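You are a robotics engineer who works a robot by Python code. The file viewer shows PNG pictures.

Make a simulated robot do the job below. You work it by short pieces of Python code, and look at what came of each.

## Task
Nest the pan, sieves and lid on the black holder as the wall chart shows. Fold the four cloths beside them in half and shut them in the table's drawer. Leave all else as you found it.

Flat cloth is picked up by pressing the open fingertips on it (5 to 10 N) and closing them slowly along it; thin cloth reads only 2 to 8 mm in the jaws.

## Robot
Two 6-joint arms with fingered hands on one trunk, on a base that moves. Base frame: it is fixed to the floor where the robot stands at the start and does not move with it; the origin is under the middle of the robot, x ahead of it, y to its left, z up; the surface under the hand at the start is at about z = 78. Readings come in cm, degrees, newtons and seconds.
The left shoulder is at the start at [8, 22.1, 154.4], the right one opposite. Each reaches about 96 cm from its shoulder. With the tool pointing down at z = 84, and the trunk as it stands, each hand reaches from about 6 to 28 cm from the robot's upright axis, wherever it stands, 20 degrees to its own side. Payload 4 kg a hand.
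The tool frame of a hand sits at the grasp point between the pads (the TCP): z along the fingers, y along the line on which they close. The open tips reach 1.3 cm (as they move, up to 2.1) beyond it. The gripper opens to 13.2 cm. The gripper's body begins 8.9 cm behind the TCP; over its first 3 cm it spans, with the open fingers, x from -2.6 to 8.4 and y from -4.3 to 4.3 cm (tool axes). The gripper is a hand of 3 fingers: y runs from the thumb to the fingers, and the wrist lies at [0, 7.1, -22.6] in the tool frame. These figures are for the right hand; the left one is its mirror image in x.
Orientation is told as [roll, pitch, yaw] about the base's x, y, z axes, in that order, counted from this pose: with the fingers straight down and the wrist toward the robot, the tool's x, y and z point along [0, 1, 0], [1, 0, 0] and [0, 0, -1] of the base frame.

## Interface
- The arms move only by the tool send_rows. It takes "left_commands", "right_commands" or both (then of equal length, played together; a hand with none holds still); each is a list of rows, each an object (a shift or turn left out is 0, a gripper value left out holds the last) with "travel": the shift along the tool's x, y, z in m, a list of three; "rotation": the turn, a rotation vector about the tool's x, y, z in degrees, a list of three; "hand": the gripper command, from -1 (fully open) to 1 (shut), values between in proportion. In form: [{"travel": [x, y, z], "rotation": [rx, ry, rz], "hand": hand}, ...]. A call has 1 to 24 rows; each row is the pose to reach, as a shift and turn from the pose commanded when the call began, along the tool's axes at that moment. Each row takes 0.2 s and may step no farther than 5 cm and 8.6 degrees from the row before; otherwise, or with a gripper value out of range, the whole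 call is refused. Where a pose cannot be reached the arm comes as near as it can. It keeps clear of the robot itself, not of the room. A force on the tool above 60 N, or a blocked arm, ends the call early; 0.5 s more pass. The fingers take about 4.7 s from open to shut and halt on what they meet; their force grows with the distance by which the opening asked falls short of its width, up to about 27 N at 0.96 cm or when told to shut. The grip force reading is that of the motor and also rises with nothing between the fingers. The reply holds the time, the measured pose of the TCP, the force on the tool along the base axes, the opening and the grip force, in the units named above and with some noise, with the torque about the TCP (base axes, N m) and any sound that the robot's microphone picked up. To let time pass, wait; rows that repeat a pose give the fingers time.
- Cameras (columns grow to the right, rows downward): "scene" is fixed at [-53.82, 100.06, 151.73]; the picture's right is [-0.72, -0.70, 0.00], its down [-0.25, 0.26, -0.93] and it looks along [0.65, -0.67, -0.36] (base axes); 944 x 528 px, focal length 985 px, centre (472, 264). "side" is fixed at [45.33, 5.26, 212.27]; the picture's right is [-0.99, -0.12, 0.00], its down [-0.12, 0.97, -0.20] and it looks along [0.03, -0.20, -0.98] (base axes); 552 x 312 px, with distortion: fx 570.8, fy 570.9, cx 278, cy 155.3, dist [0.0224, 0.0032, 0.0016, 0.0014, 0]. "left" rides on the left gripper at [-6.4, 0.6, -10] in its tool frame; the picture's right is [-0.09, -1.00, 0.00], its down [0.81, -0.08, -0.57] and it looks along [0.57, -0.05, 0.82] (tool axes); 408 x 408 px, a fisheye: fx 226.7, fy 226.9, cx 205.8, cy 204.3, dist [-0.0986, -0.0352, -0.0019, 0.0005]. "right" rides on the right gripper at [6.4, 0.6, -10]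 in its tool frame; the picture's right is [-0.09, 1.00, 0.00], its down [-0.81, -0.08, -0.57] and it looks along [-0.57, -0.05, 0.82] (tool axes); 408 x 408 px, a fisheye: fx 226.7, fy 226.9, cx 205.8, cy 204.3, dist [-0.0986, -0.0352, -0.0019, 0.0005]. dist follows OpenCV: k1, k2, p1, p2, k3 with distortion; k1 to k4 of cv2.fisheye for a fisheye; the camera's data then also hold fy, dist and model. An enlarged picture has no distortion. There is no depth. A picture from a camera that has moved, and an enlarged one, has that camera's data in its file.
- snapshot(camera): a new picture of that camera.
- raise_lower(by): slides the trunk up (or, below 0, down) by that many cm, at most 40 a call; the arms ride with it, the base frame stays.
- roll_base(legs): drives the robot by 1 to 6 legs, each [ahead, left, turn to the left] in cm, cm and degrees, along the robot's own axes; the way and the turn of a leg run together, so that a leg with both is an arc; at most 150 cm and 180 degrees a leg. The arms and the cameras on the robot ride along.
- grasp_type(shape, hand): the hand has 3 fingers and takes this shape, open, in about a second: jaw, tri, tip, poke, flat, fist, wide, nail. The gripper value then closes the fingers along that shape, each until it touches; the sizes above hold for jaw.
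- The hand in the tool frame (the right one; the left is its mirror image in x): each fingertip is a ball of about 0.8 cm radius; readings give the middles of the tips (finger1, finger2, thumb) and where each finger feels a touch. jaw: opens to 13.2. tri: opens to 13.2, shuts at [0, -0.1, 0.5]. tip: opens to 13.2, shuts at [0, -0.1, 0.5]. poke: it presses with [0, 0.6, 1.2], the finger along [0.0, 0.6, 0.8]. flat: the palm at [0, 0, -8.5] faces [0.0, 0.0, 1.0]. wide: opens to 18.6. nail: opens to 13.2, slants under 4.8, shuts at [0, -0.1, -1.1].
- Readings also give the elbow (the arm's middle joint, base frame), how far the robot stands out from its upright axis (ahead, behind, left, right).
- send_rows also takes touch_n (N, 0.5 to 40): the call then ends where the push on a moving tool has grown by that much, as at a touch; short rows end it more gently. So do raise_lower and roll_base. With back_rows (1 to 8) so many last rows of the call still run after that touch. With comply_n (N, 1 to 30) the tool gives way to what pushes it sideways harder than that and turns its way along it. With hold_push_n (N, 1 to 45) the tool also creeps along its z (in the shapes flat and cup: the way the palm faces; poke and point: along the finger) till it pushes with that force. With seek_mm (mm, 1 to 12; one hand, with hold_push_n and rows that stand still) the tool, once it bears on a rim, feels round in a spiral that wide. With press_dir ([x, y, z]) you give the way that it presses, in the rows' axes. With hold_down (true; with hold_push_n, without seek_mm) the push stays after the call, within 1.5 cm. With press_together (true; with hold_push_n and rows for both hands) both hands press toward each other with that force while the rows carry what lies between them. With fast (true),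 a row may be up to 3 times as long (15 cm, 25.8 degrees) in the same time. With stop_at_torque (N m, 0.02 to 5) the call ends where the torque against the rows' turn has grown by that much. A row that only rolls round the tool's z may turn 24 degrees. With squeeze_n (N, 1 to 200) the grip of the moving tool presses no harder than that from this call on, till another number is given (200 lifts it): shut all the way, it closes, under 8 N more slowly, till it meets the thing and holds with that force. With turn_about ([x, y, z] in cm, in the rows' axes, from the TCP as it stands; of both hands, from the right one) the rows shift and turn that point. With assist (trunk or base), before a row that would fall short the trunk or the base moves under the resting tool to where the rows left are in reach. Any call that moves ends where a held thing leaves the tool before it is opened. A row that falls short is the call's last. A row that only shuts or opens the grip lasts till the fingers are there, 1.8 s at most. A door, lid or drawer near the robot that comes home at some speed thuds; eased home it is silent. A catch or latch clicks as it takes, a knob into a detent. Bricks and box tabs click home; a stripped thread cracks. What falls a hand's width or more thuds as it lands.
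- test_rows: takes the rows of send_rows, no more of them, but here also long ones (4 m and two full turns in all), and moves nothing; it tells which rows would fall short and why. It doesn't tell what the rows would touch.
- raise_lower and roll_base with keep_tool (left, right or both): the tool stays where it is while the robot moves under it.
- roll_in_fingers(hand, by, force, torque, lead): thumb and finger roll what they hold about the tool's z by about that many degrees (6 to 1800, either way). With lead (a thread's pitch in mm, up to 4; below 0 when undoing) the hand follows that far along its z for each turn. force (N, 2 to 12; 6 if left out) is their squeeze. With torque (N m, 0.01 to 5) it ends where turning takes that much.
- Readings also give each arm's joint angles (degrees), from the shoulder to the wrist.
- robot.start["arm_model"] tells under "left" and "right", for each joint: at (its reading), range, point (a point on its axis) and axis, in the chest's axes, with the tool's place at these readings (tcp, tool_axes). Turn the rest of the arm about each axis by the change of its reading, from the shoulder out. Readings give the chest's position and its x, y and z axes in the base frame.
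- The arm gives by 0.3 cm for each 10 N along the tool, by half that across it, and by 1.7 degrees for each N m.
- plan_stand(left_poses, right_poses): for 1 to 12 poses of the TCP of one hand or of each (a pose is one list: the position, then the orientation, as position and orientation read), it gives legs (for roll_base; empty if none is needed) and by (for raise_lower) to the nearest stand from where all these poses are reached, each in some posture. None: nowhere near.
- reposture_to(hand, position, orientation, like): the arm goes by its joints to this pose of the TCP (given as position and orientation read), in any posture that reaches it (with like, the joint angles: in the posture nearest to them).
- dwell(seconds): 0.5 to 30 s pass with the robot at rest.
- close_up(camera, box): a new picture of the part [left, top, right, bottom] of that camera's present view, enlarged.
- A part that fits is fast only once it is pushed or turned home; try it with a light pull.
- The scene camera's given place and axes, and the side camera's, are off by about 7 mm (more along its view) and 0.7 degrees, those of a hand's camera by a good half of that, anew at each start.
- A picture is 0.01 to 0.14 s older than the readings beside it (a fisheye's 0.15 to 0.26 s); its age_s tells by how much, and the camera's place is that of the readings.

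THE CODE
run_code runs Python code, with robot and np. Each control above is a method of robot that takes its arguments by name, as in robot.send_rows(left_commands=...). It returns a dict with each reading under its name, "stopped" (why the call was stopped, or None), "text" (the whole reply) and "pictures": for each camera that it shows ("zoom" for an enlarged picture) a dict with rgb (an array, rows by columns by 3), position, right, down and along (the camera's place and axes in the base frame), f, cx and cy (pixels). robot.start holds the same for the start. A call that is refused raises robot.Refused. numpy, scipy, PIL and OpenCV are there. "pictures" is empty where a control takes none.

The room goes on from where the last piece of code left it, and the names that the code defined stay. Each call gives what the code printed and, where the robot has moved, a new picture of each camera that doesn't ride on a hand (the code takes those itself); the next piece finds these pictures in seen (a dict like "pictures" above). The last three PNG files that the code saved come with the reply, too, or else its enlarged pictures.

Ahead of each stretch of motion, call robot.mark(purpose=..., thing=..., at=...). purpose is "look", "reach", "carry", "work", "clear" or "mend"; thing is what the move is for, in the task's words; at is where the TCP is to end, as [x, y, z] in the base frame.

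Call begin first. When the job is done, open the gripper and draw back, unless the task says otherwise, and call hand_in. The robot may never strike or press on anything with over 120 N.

Request:
begin()

```text
The code runs in /workdir/runs/start0.
time_s: 0.0
left_position: [33.87, -3.16, 79.7]
left_orientation: [0.1, 0.0, 0.0]
left_contact_force: [0.0, 0.0, 0.0]
left_ft_torque: [0.0, 0.0, 0.0]
left_width: 13.18
left_grasp_force: 0.0
left_shape: jaw
left_fingertips: [[-1.18, 7.34, 0.5], [1.17, 7.39, 0.49], [0.06, -7.54, 0.45]]
left_joint angles: [-37.5, 11.0, 0.0, 57.6, 23.5, -101.2, 35.3]
left_elbow: [16.6, 15.5, 118.4]
right_position: [35.86, -41.03, 85.12]
right_orientation: [0.0, 0.0, 0.1]
right_contact_force: [0.0, 0.0, 0.0]
right_ft_torque: [0.0, 0.0, 0.0]
right_width: 13.18
right_grasp_force: 0.1
right_shape: jaw
right_fingertips: [[1.23, 7.36, 0.49], [-1.18, 7.46, 0.49], [-0.06, -7.5, 0.4]]
right_joint angles: [28.5, 4.1, 0.0, 76.2, -19.8, -115.2, -31.4]
right_elbow: [13.7, -25.2, 117.3]
trunk travel left (down, up): [-79.7, 4.3]
robot x, y, heading: [0.11, 0.0, -0.1]
stands out: [50.0, 29.0, 32.0, 46.0]
chest position: [0.27, -0.15, 154.44]
chest axes: [[1.0, 0.0, -0.0018], [0.0, 1.0, 0.001], [0.0018, -0.001, 1.0]]
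at 0 s; pictures: scene, side
```

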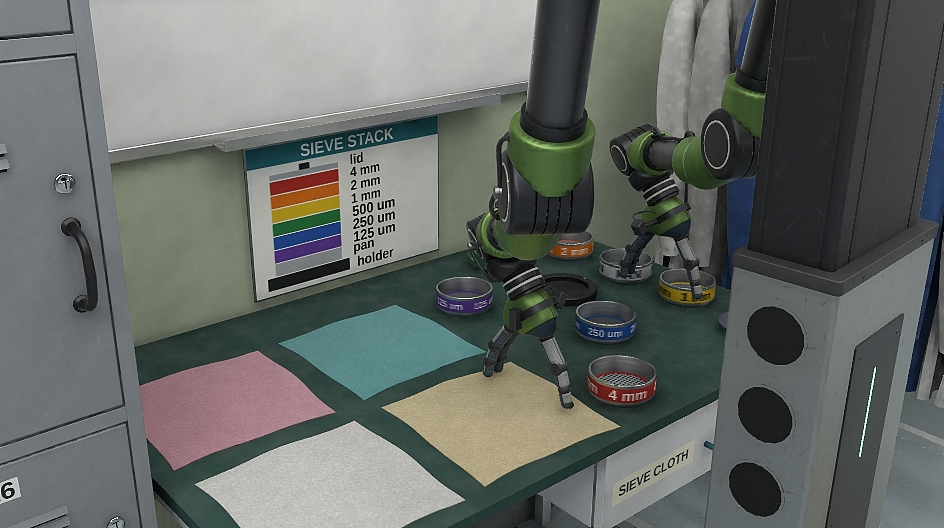

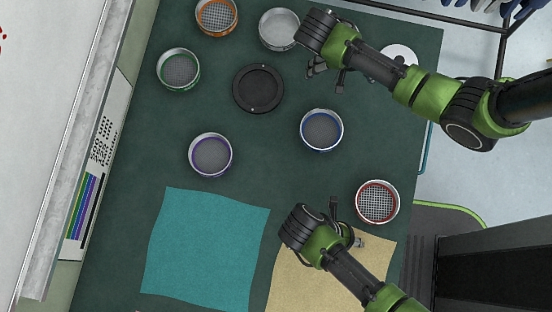

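```python
import numpy as np, cv2, json
from PIL import Image
s=robot.start
print(s.keys())
for k,v in s.items():
    if k not in('pictures','text'): print(k, v)
for c,p in s['pictures'].items():
    print(c,{k:v for k,v in p.items() if k!='rgb'})
r=robot.close_up(camera='scene',box=[230,105,450,305])
print(r['text']); print({k:v for k,v in r['pictures']['zoom'].items() if k!='rgb'}, r['pictures']['zoom']['rgb'].shape)
r=robot.close_up(camera='scene',box=[420,210,740,420])
r=robot.close_up(camera='scene',box=[520,380,780,528])
```

```text
dict_keys(['stopped', 'text', 'time_s', 'left_position', 'left_orientation', 'left_contact_force', 'left_ft_torque', 'left_width', 'left_grasp_force', 'left_shape', 'left_fingertips', 'left_joint angles', 'left_elbow', 'right_position', 'right_orientation', 'right_contact_force', 'right_ft_torque', 'right_width', 'right_grasp_force', 'right_shape', 'right_fingertips', 'right_joint angles', 'right_elbow', 'trunk travel left (down, up)', 'robot x, y, heading', 'stands out', 'chest position', 'chest axes', 'pictures', 'arm_model'])
stopped None
time_s 0.0
left_position [33.87, -3.16, 79.7]
left_orientation [0.1, 0.0, 0.0]
left_contact_force [0.0, 0.0, 0.0]
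left_ft_torque [0.0, 0.0, 0.0]
left_width 13.18
left_grasp_force 0.0
left_shape jaw
left_fingertips [[-1.18, 7.34, 0.5], [1.17, 7.39, 0.49], [0.06, -7.54, 0.45]]
left_joint angles [-37.5, 11.0, 0.0, 57.6, 23.5, -101.2, 35.3]
left_elbow [16.6, 15.5, 118.4]
right_position [35.86, -41.03, 85.12]
right_orientation [0.0, 0.0, 0.1]
right_contact_force [0.0, 0.0, 0.0]
right_ft_torque [0.0, 0.0, 0.0]
right_width 13.18
right_grasp_force 0.1
right_shape jaw
right_fingertips [[1.23, 7.36, 0.49], [-1.18, 7.46, 0.49], [-0.06, -7.5, 0.4]]
right_joint angles [28.5, 4.1, 0.0, 76.2, -19.8, -115.2, -31.4]
right_elbow [13.7, -25.2, 117.3]
trunk travel left (down, up) [-79.7, 4.3]
robot x, y, heading [0.11, 0.0, -0.1]
stands out [50.0, 29.0, 32.0, 46.0]
chest position [0.27, -0.15, 154.44]
chest axes [[1.0, 0.0, -0.0018], [0.0, 1.0, 0.001], [0.0018, -0.001, 1.0]]
arm_model {'left': {'at': [-37.52, 10.99, 0.0, 57.6, 23.49, -101.2, 35.34], 'range': [[-107.0, 107.0], [-66.0, 124.0], [0.0, 0.0], [2.0, 147.0], [-164.0, 164.0], [-115.0, 115.0], [-172.0, 172.0]], 'point': [[7.71, 22.24, 10.37], [7.73, 22.23, 0.01], [9.45, 20.92, -11.03], [16.41, 15.58, -36.06], [23.41, 10.21, -43.57], [40.6, -2.99, -52.02], [36.11, -2.99, -57.39]], 'axis': [[-0.0018, 0.001, 1.0], [-0.6091, -0.7931, -0.0003], [0.0, 0.0, 0.0], [-0.6091, -0.7931, -0.0003], [-0.739, 0.5674, 0.3632], [-0.4438, -0.8157, 0.3711], [0.6407, 0.0006, 0.7678]], 'slides': [False, False, False, False, False, False, False], 'tcp': [33.59, -3.0, -74.6], 'tool_axes': [[-0.0002, 1.0, -0.0006], [1.0, 0.0002, 0.0027], [0.0027, -0.0006, -1.0]]}, 'right': {'at': [28.48, 4.05, 0.0, 76.25, -19.81, -115.19, -31.36], 'range': [[-107.0, 107.0], [-66.0, 124.0], [0.0, 0.0], [2.0, 147.0], [-164.0, 164.0], [-115.0, 115.0], [-172.0, 172.0]], 'point': [[7.71, -21.92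, 10.41], [7.73, -21.93, 0.05], [8.45, -22.32, -11.17], [13.45, -25.04, -37.07], [22.38, -29.88, -42.64], [42.54, -40.82, -46.51], [38.06, -40.83, -51.89]], 'axis': [[0.0018, -0.001, -1.0], [-0.4769, -0.879, 0.0], [0.0, 0.0, 0.0], [-0.4769, -0.879, 0.0], [0.8667, -0.4702, -0.1665], [-0.3991, -0.8539, 0.3342], [-0.6397, -0.0018, -0.7686]], 'slides': [False, False, False, False, False, False, False], 'tcp': [35.56, -40.86, -69.1], 'tool_axes': [[-0.0012, 1.0, -0.0014], [1.0, 0.0012, 0.004], [0.004, -0.0014, -1.0]]}}
scene {'position': array([-53.82, 100.06, 151.73]), 'right': array([-0.717 , -0.6971,  0.    ]), 'down': array([-0.249 ,  0.2561, -0.934 ]), 'along': array([ 0.6511, -0.6697, -0.3572]), 'f': 985.3, 'cx': 472.0, 'cy': 264.0, 'age_s': 0.088}
right {'position': array([ 36.43, -34.71,  95.14]), 'right': array([ 0.9959, -0.0903,  0.0021]), 'down': array([-0.0752, -0.8153,  0.5741]), 'along': array([-0.0501, -0.5719, -0.8187]), 'f': 226.7, 'cx': 205.8, 'cy': 204.3, 'fy': 226.9, 'dist': array([-0.0986, -0.0352, -0.0019,  0.0005]), 'model': 'fisheye', 'age_s': 0.183}
left {'position': array([34.45, -9.59, 89.66]), 'right': array([-0.9956, -0.0941, -0.0011]), 'down': array([-0.0775,  0.8135,  0.5764]), 'along': array([-0.0534,  0.5739, -0.8171]), 'f': 226.7, 'cx': 205.8, 'cy': 204.3, 'fy': 226.9, 'dist': array([-0.0986, -0.0352, -0.0019,  0.0005]), 'model': 'fisheye', 'age_s': 0.164}
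side {'position': array([ 45.33,   5.26, 212.27]), 'right': array([-0.9923, -0.1243,  0.    ]), 'down': array([-0.1217,  0.9715, -0.2032]), 'along': array([ 0.0253, -0.2017, -0.9791]), 'f': 570.8, 'cx': 278.0, 'cy': 155.3, 'fy': 570.9, 'dist': array([0.0224, 0.0032, 0.0016, 0.0014, 0.    ]), 'model': 'radial', 'age_s': 0.09}
2.64 times; it has an f, cx and cy of its own
{'position': array([-53.82, 100.06, 151.73]), 'right': array([-0.717 , -0.6971,  0.    ]), 'down': array([-0.249 ,  0.2561, -0.934 ]), 'along': array([ 0.6511, -0.6697, -0.3572]), 'f': 2601.1, 'cx': 820.5, 'cy': 419.8, 'age_s': 0.088} (528, 944, 3)
at 0 s; pictures: 002_zoom.png, 003_zoom.png, 004_zoom.png
```

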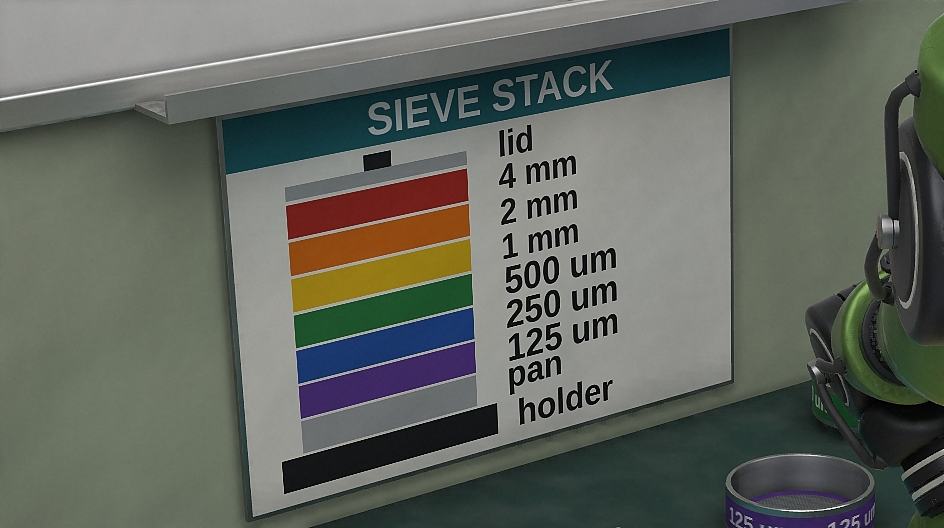

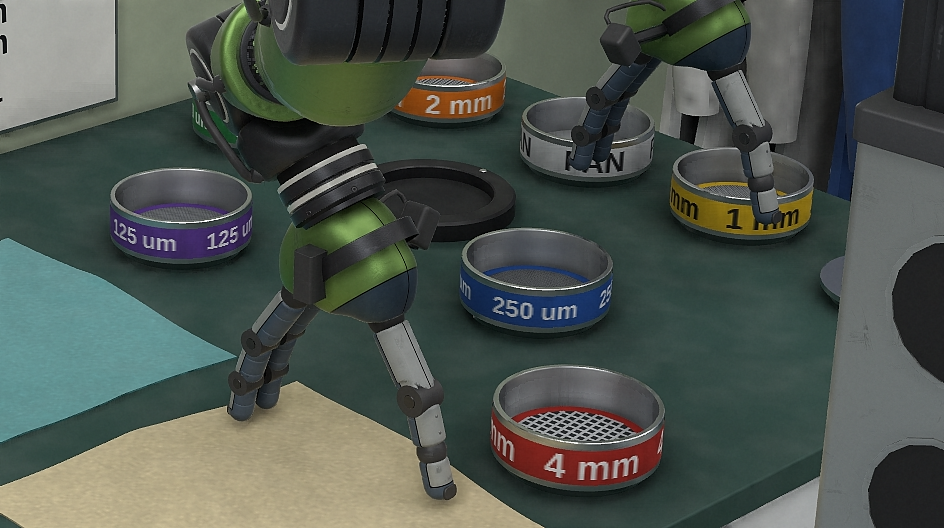

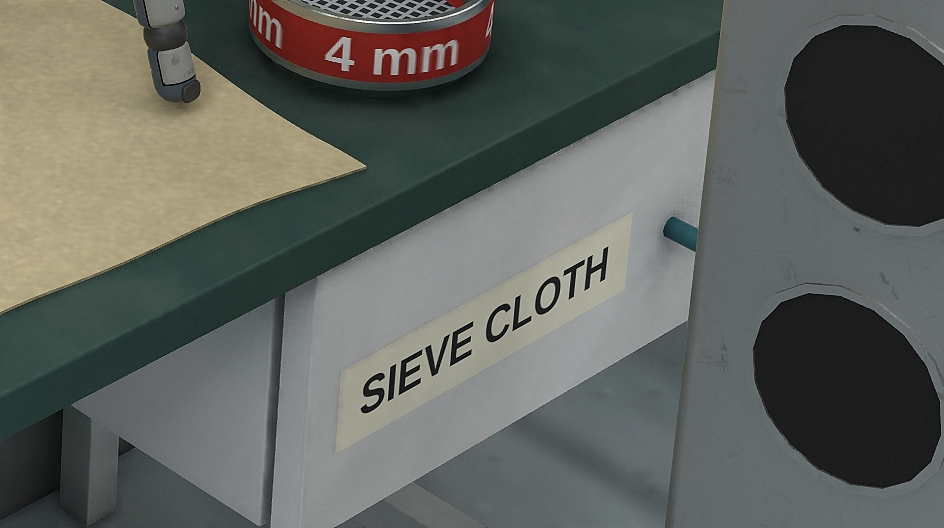

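```python
def up(p,k=2):
    return cv2.resize(p['rgb'],None,fx=k,fy=k,interpolation=cv2.INTER_CUBIC)
def save(a,n): Image.fromarray(a).save(n)
L0=robot.snapshot(camera='left')['pictures']['left']
R0=robot.snapshot(camera='right')['pictures']['right']
save(np.hstack([up(L0),up(R0)]),'a.png')
S0=robot.snapshot(camera='side')['pictures']['side']
save(up(S0,3),'b.png')
C0=robot.snapshot(camera='scene')['pictures']['scene']
save(up(C0,2),'c.png')
```

```text
at 0 s; pictures: a.png, b.png, c.png
```

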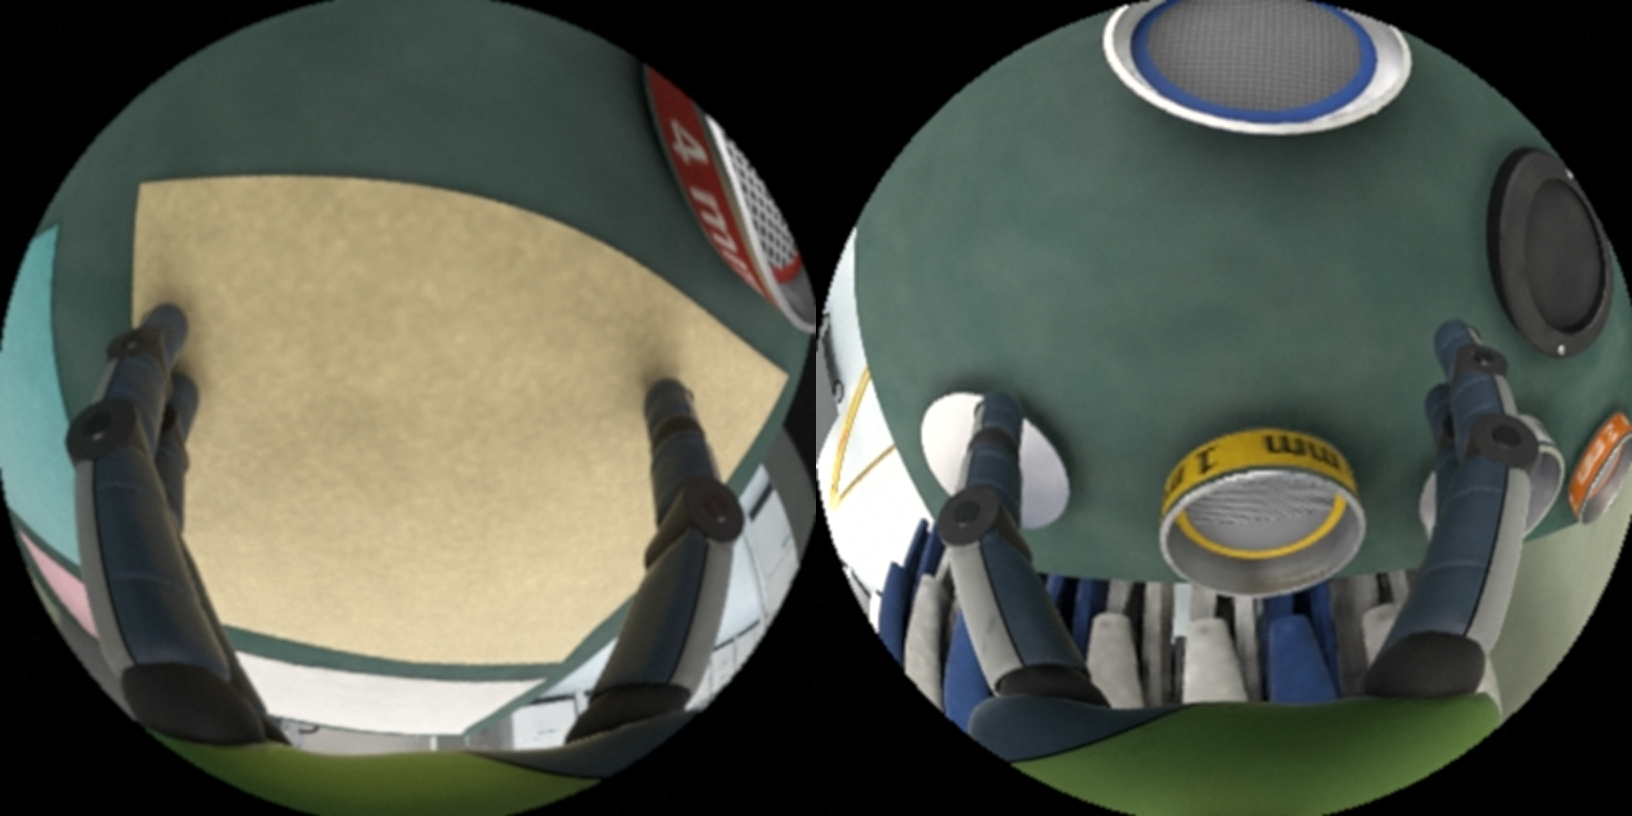

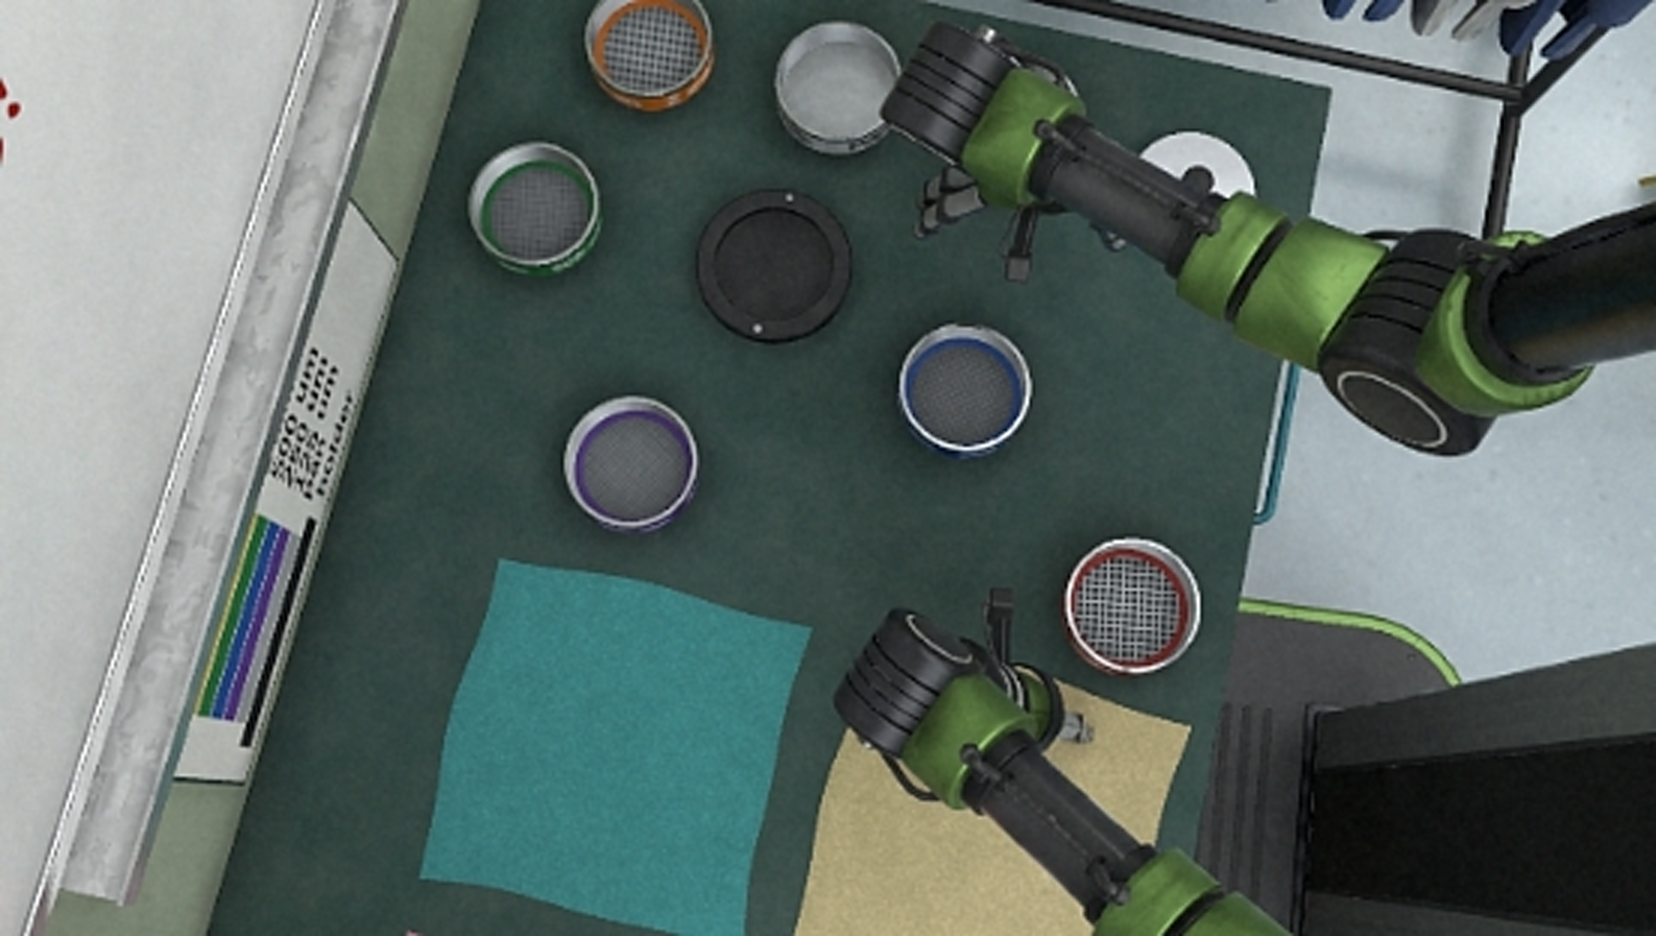

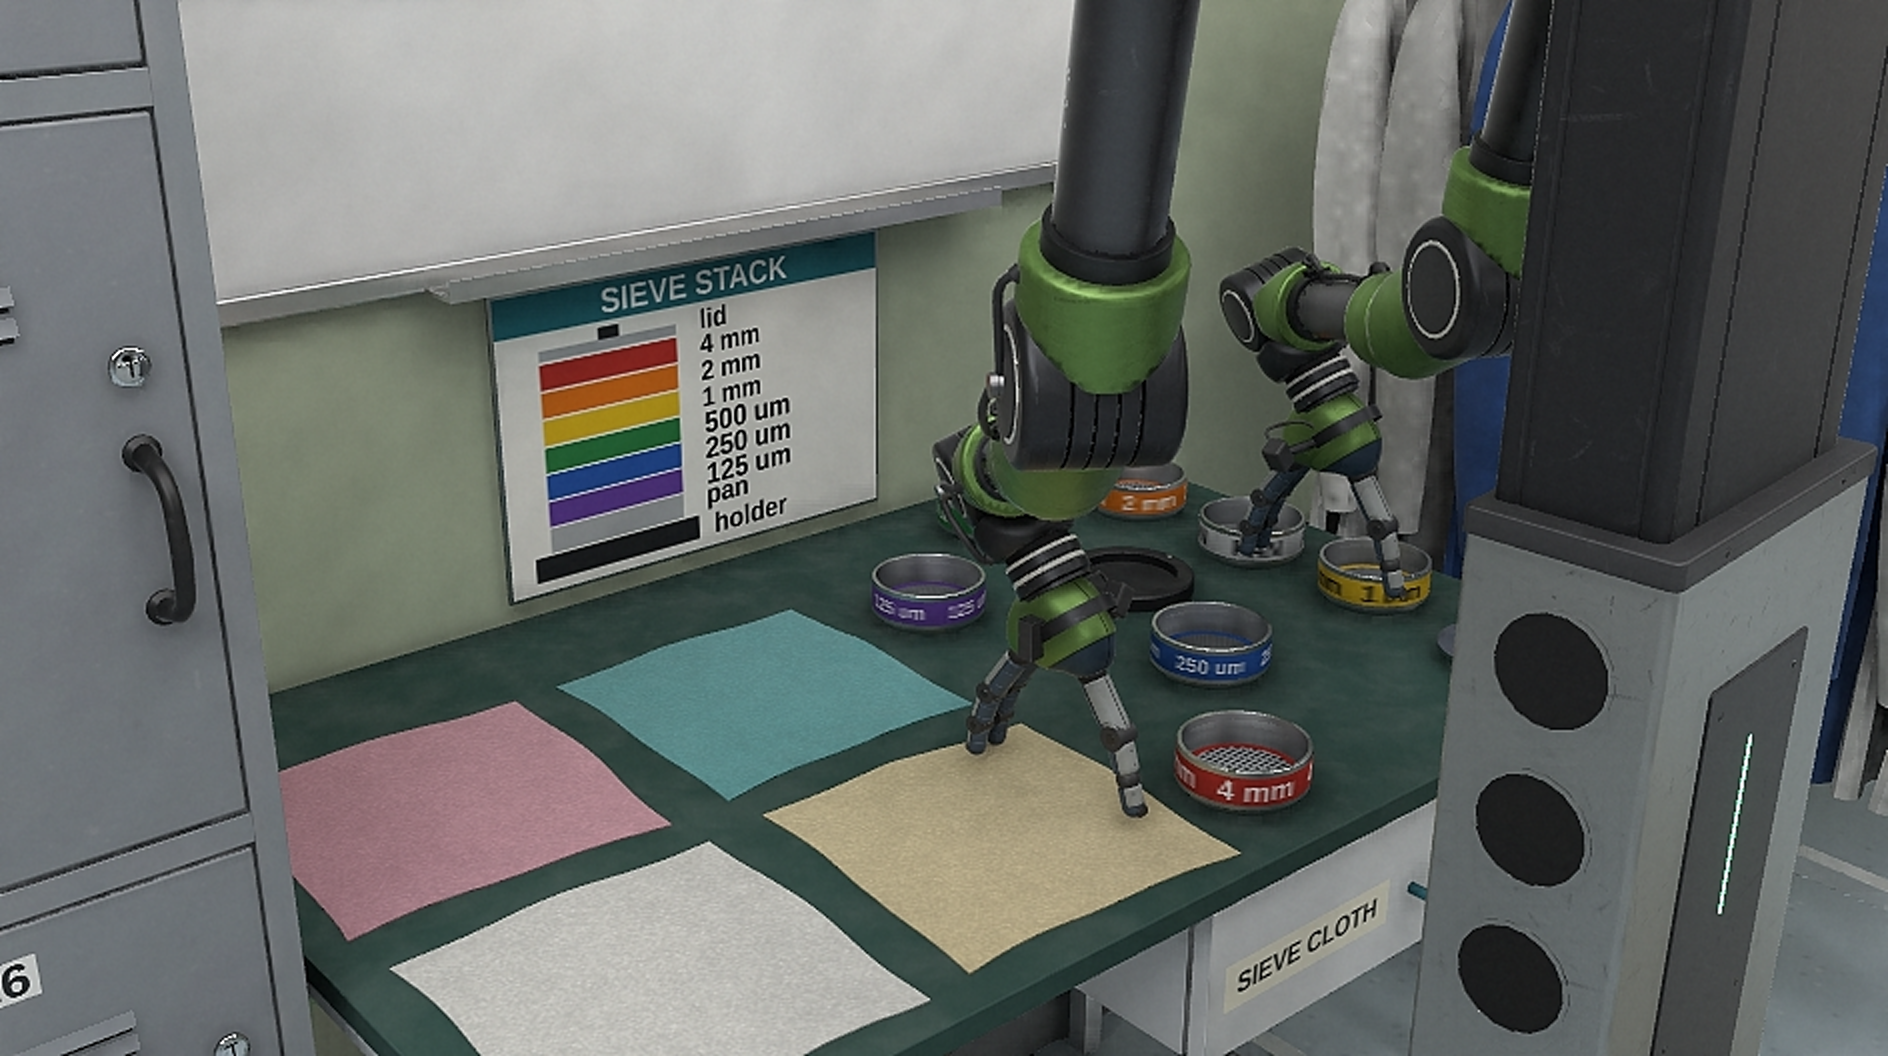

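```python
from scipy.spatial.transform import Rotation as Rot
from scipy.optimize import least_squares
def camR(p): return np.array([p['right'],p['down'],p['along']],float)
def Kof(p): return np.array([[p['f'],0,p['cx']],[0,p.get('fy',p['f']),p['cy']],[0,0,1.]])
def ray(p,uv):
    uv=np.atleast_2d(np.array(uv,float))
    m=p.get('model')
    if m=='fisheye':
        xd=(uv[:,0]-p['cx'])/p['f']; yd=(uv[:,1]-p['cy'])/p['fy']
        td=np.hypot(xd,yd); t=td.copy(); k=p['dist']
        for _ in range(30):
            f=t*(1+k[0]*t**2+k[1]*t**4+k[2]*t**6+k[3]*t**8)-td
            df=1+3*k[0]*t**2+5*k[1]*t**4+7*k[2]*t**6+9*k[3]*t**8
            t=t-f/df
        sc=np.sin(t)/np.maximum(td,1e-9)
        d=np.c_[xd*sc,yd*sc,np.cos(t)]
    elif m=='radial':
        n=cv2.undistortPoints(uv.reshape(-1,1,2),Kof(p),np.array(p['dist'],float)).reshape(-1,2)
        d=np.c_[n,np.ones(len(n))]
    else:
        d=np.c_[(uv[:,0]-p['cx'])/p['f'],(uv[:,1]-p['cy'])/p.get('fy',p['f']),np.ones(len(uv))]
    d=d@camR(p); return d/np.linalg.norm(d,axis=1,keepdims=True)
def hit(p,uv,z):
    d=ray(p,uv); o=np.array(p['position'],float)
    return o+d*((z-o[2])/d[:,2])[:,None]
def proj(p,P):
    P=np.atleast_2d(np.array(P,float)); c=(P-np.array(p['position']))@camR(p).T
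    m=p.get('model')
    if m=='fisheye':
        r=np.hypot(c[:,0],c[:,1]); t=np.arctan2(r,c[:,2]); k=p['dist']
        td=t*(1+k[0]*t**2+k[1]*t**4+k[2]*t**6+k[3]*t**8)
        return np.c_[p['cx']+p['f']*td*c[:,0]/r,p['cy']+p['fy']*td*c[:,1]/r]
    if m=='radial':
        return cv2.projectPoints(c,np.zeros(3),np.zeros(3),Kof(p),np.array(p['dist'],float))[0].reshape(-1,2)
    return np.c_[p['cx']+p['f']*c[:,0]/c[:,2],p['cy']+p.get('fy',p['f'])*c[:,1]/c[:,2]]
def tri(obs):
    A=np.zeros((3,3));b=np.zeros(3);L=[]
    for p,uv in obs:
        d=ray(p,uv)[0];o=np.array(p['position'],float);M=np.eye(3)-np.outer(d,d);A+=M;b+=M@o;L.append((M,o))
    X=np.linalg.solve(A,b); return X.round(2),[round(float(np.linalg.norm(M@(X-o))),2) for M,o in L]
def ortho(p,z,xr,yr,ppc=10):
    # top view: up=+x, left=+y
    xs=np.arange(xr[1],xr[0],-1/ppc); ys=np.arange(yr[1],yr[0],-1/ppc)
    X,Y=np.meshgrid(xs,ys,indexing='ij')
    P=np.c_[X.ravel(),Y.ravel(),np.full(X.size,z)]
    uv=proj(p,P).astype(np.float32)
    bad=((P-np.array(p['position']))@np.array(p['along']))/np.linalg.norm(P-np.array(p['position']),axis=1)<0.3
    uv[bad]=-10
    return cv2.remap(p['rgb'],uv[:,0].reshape(X.shape),uv[:,1].reshape(X.shape),cv2.INTER_CUBIC)
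def grid(im,xr,yr,ppc,step=5):
    im=im.copy()
    for x in range(int(np.ceil(xr[0]/step))*step,int(xr[1])+1,step):
        v=int(round((xr[1]-x)*ppc)); ov=im.copy(); cv2.line(ov,(0,v),(im.shape[1],v),(255,255,0),1); im=cv2.addWeighted(ov,.35,im,.65,0); cv2.putText(im,str(x),(2,v-2),0,.45,(255,255,0),1)
    for y in range(int(np.ceil(yr[0]/step))*step,int(yr[1])+1,step):
        u=int(round((yr[1]-y)*ppc)); ov=im.copy(); cv2.line(ov,(u,0),(u,im.shape[0]),(255,255,0),1); im=cv2.addWeighted(ov,.35,im,.65,0); cv2.putText(im,str(y),(u+2,12),0,.45,(255,255,0),1)
    return im
def zoom(c,box): return robot.close_up(camera=c,box=box)['pictures']['zoom']
for nm,a,b in [('teal far right',(499,560),(791,610)),('teal near right',(812,628),(968,706)),('teal far left',(421,878),(558,688)),('tan near right',(1191,727),(1241,853))]:
    print(nm,tri([(S0,(np.array(a)+.5)/3-.5),(C0,(np.array(b)+.5)/2-.5)]))
print('tan nr',tri([(L0,(787/2,376/2)),(C0,(1241/2,853/2))]),tri([(L0,(787/2,376/2)),(S0,(1191/3,727/3))]))
print('tan fr',tri([(L0,(140/2,184/2)),(C0,(1022/2,724/2))]))
xr=(5,100);yr=(-75,65)
save(grid(ortho(S0,77.5,xr,yr,10),xr,yr,10),'a.png')
save(grid(ortho(C0,77.5,xr,yr,10),xr,yr,10),'b.png')
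```

```text
teal far right (array([ 74.21, -11.37,  78.89]), [0.21, 0.21])
teal near right (array([49.18, -9.13, 78.3 ]), [0.28, 0.28])
teal far left (array([76.17, 13.39, 78.65]), [0.31, 0.31])
tan near right (array([18.77, -5.54, 77.96]), [0.15, 0.15])
tan nr (array([17.81, -5.09, 78.78]), [0.43, 0.43]) (array([19.08, -5.48, 79.84]), [0.27, 0.27])
tan fr (array([42.8 , -8.92, 78.58]), [0.36, 0.36])
at 0 s; pictures: a.png, b.png
```

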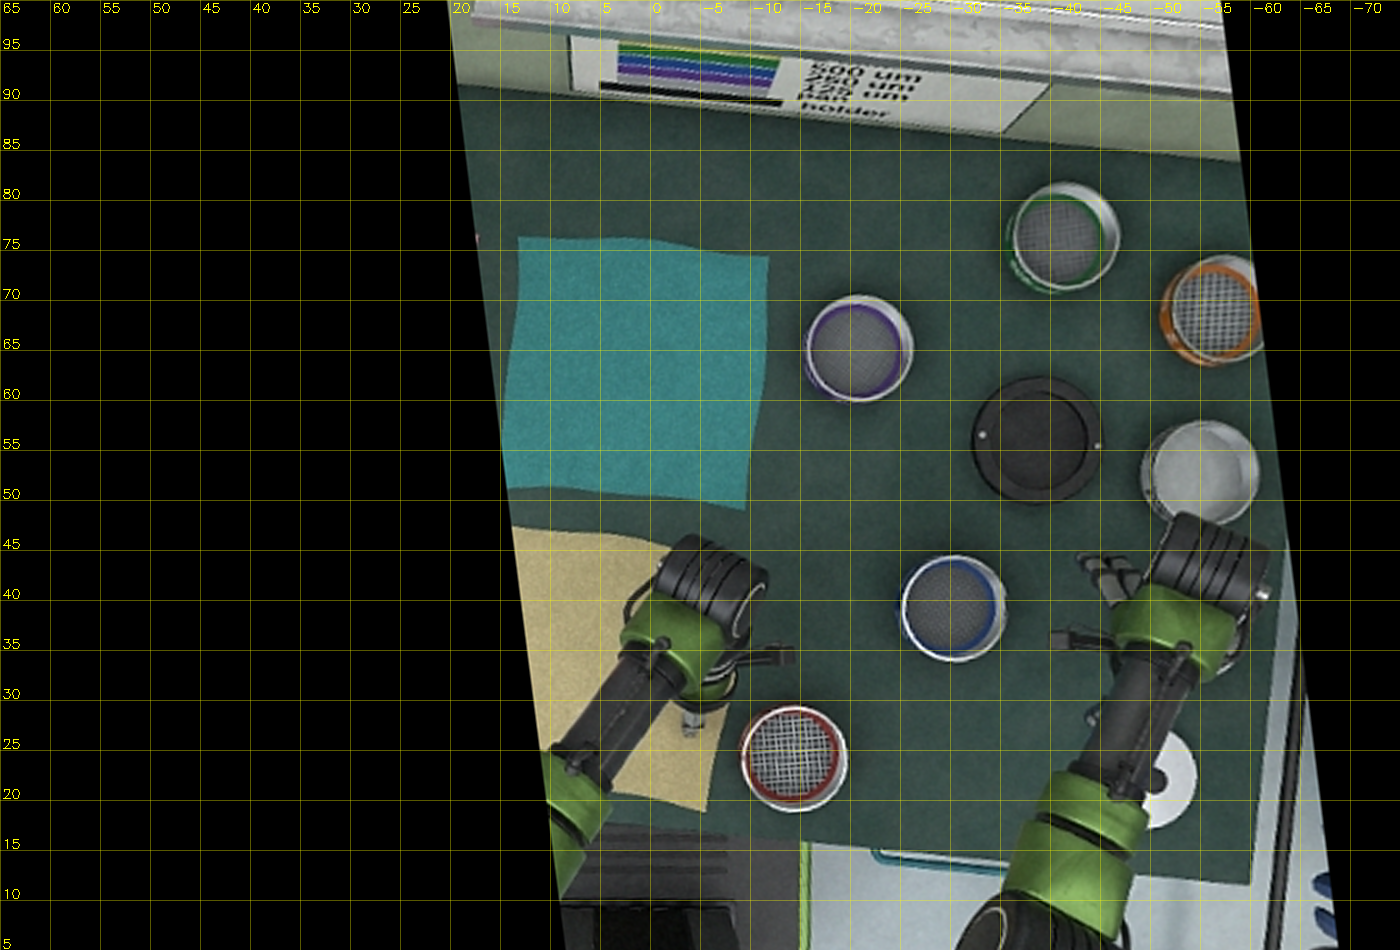

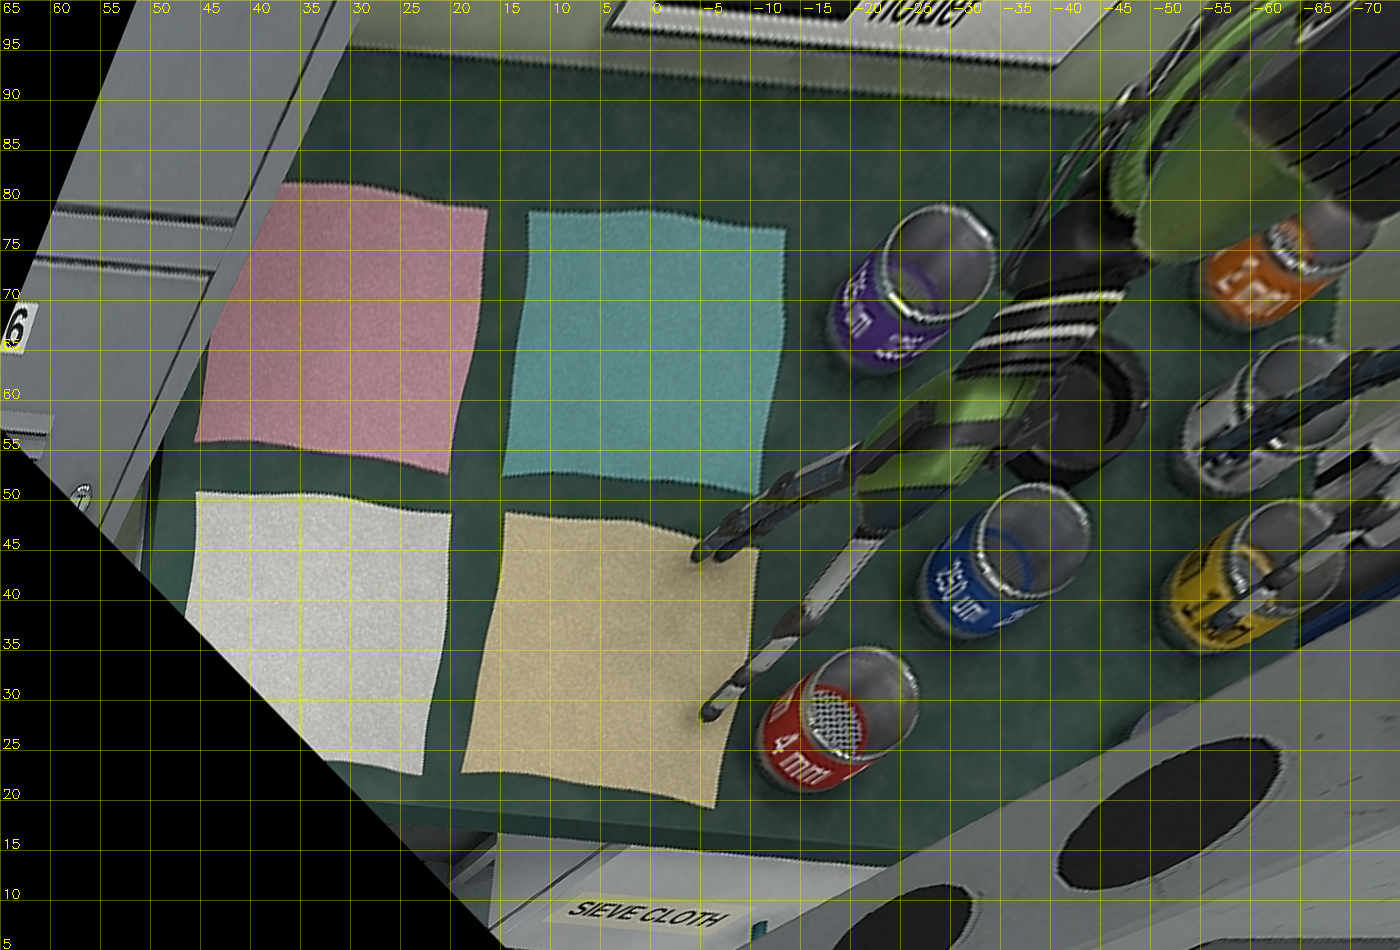

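```python
z1=zoom('side',[190,0,330,120]); save(up(z1,2),'a.png')
z2=zoom('scene',[565,290,680,415]); save(up(z2,1.5),'b.png')
z3=zoom('scene',[535,225,735,330]); save(up(z3,1.5),'c.png')
print(z1['rgb'].shape,z1['f'],z2['f'],z3['f'])
```

```text
(315, 552, 3) 1496.7 4161.7 4650.4
at 0 s; pictures: a.png, b.png, c.png
```

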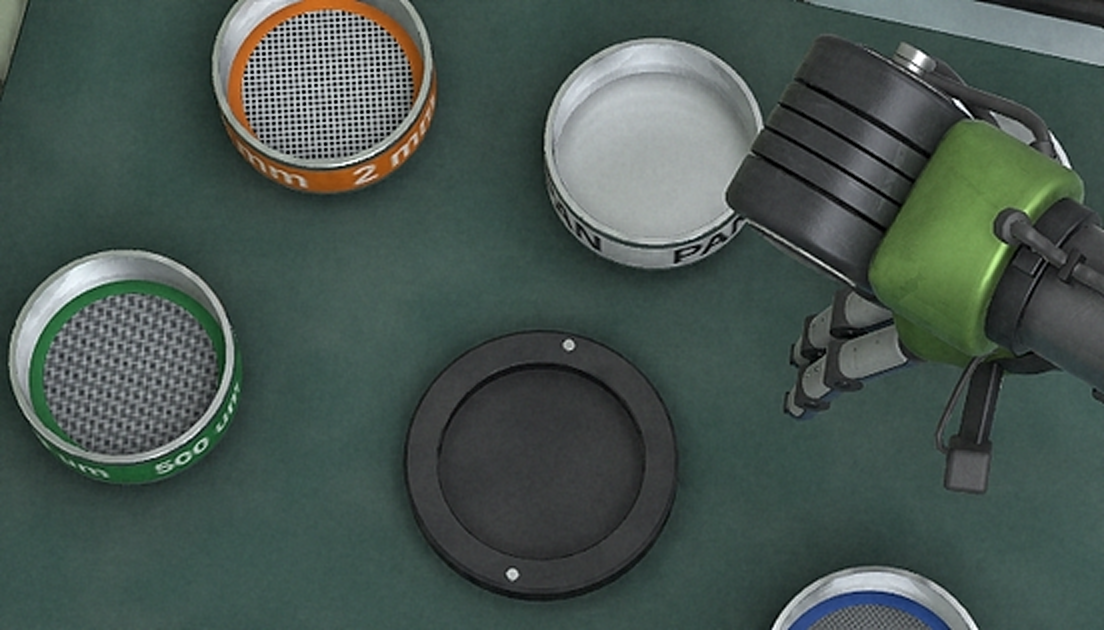

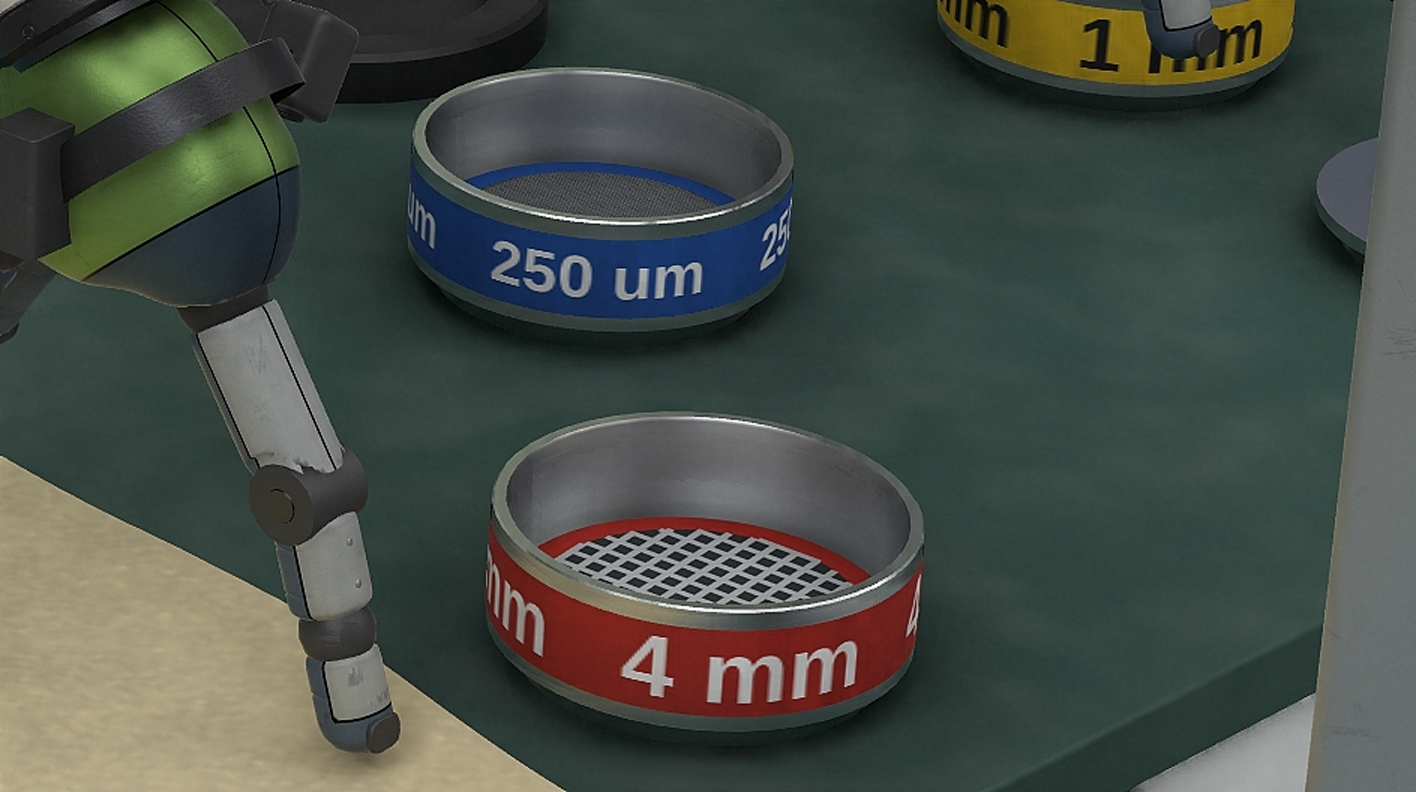

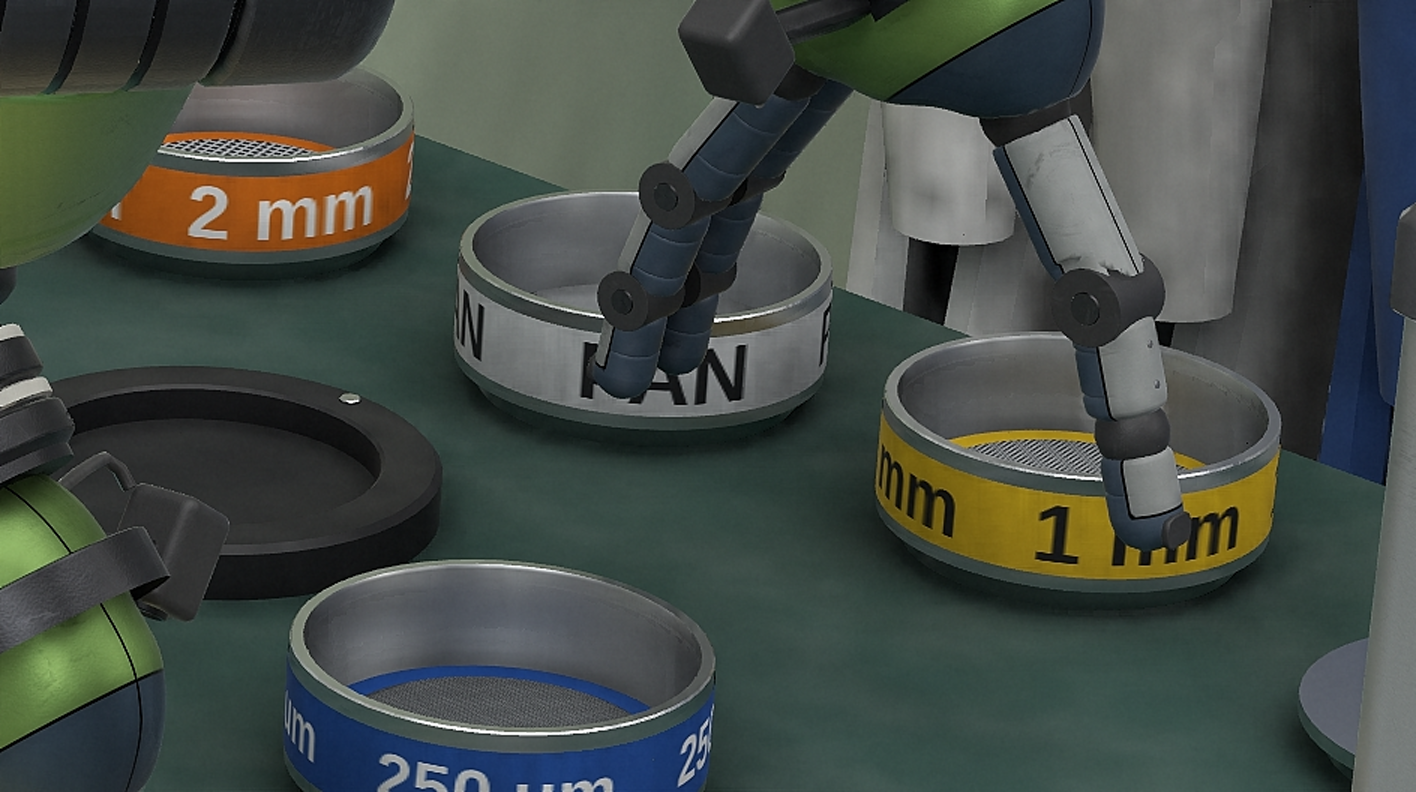

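```python
z4=zoom('side',[350,20,460,190]); save(up(z4,3),'a.png')
z5=zoom('right',[30,170,150,290]); z6=zoom('right',[160,195,290,315]); save(np.hstack([up(z5,2),up(z6,2)]),'b.png')
z7=zoom('right',[310,60,408,190]);z8=zoom('left',[310,20,408,180]); save(np.hstack([up(z7,2),up(z8,2)]),'c.png')
```

```text
at 0 s; pictures: a.png, b.png, c.png
```

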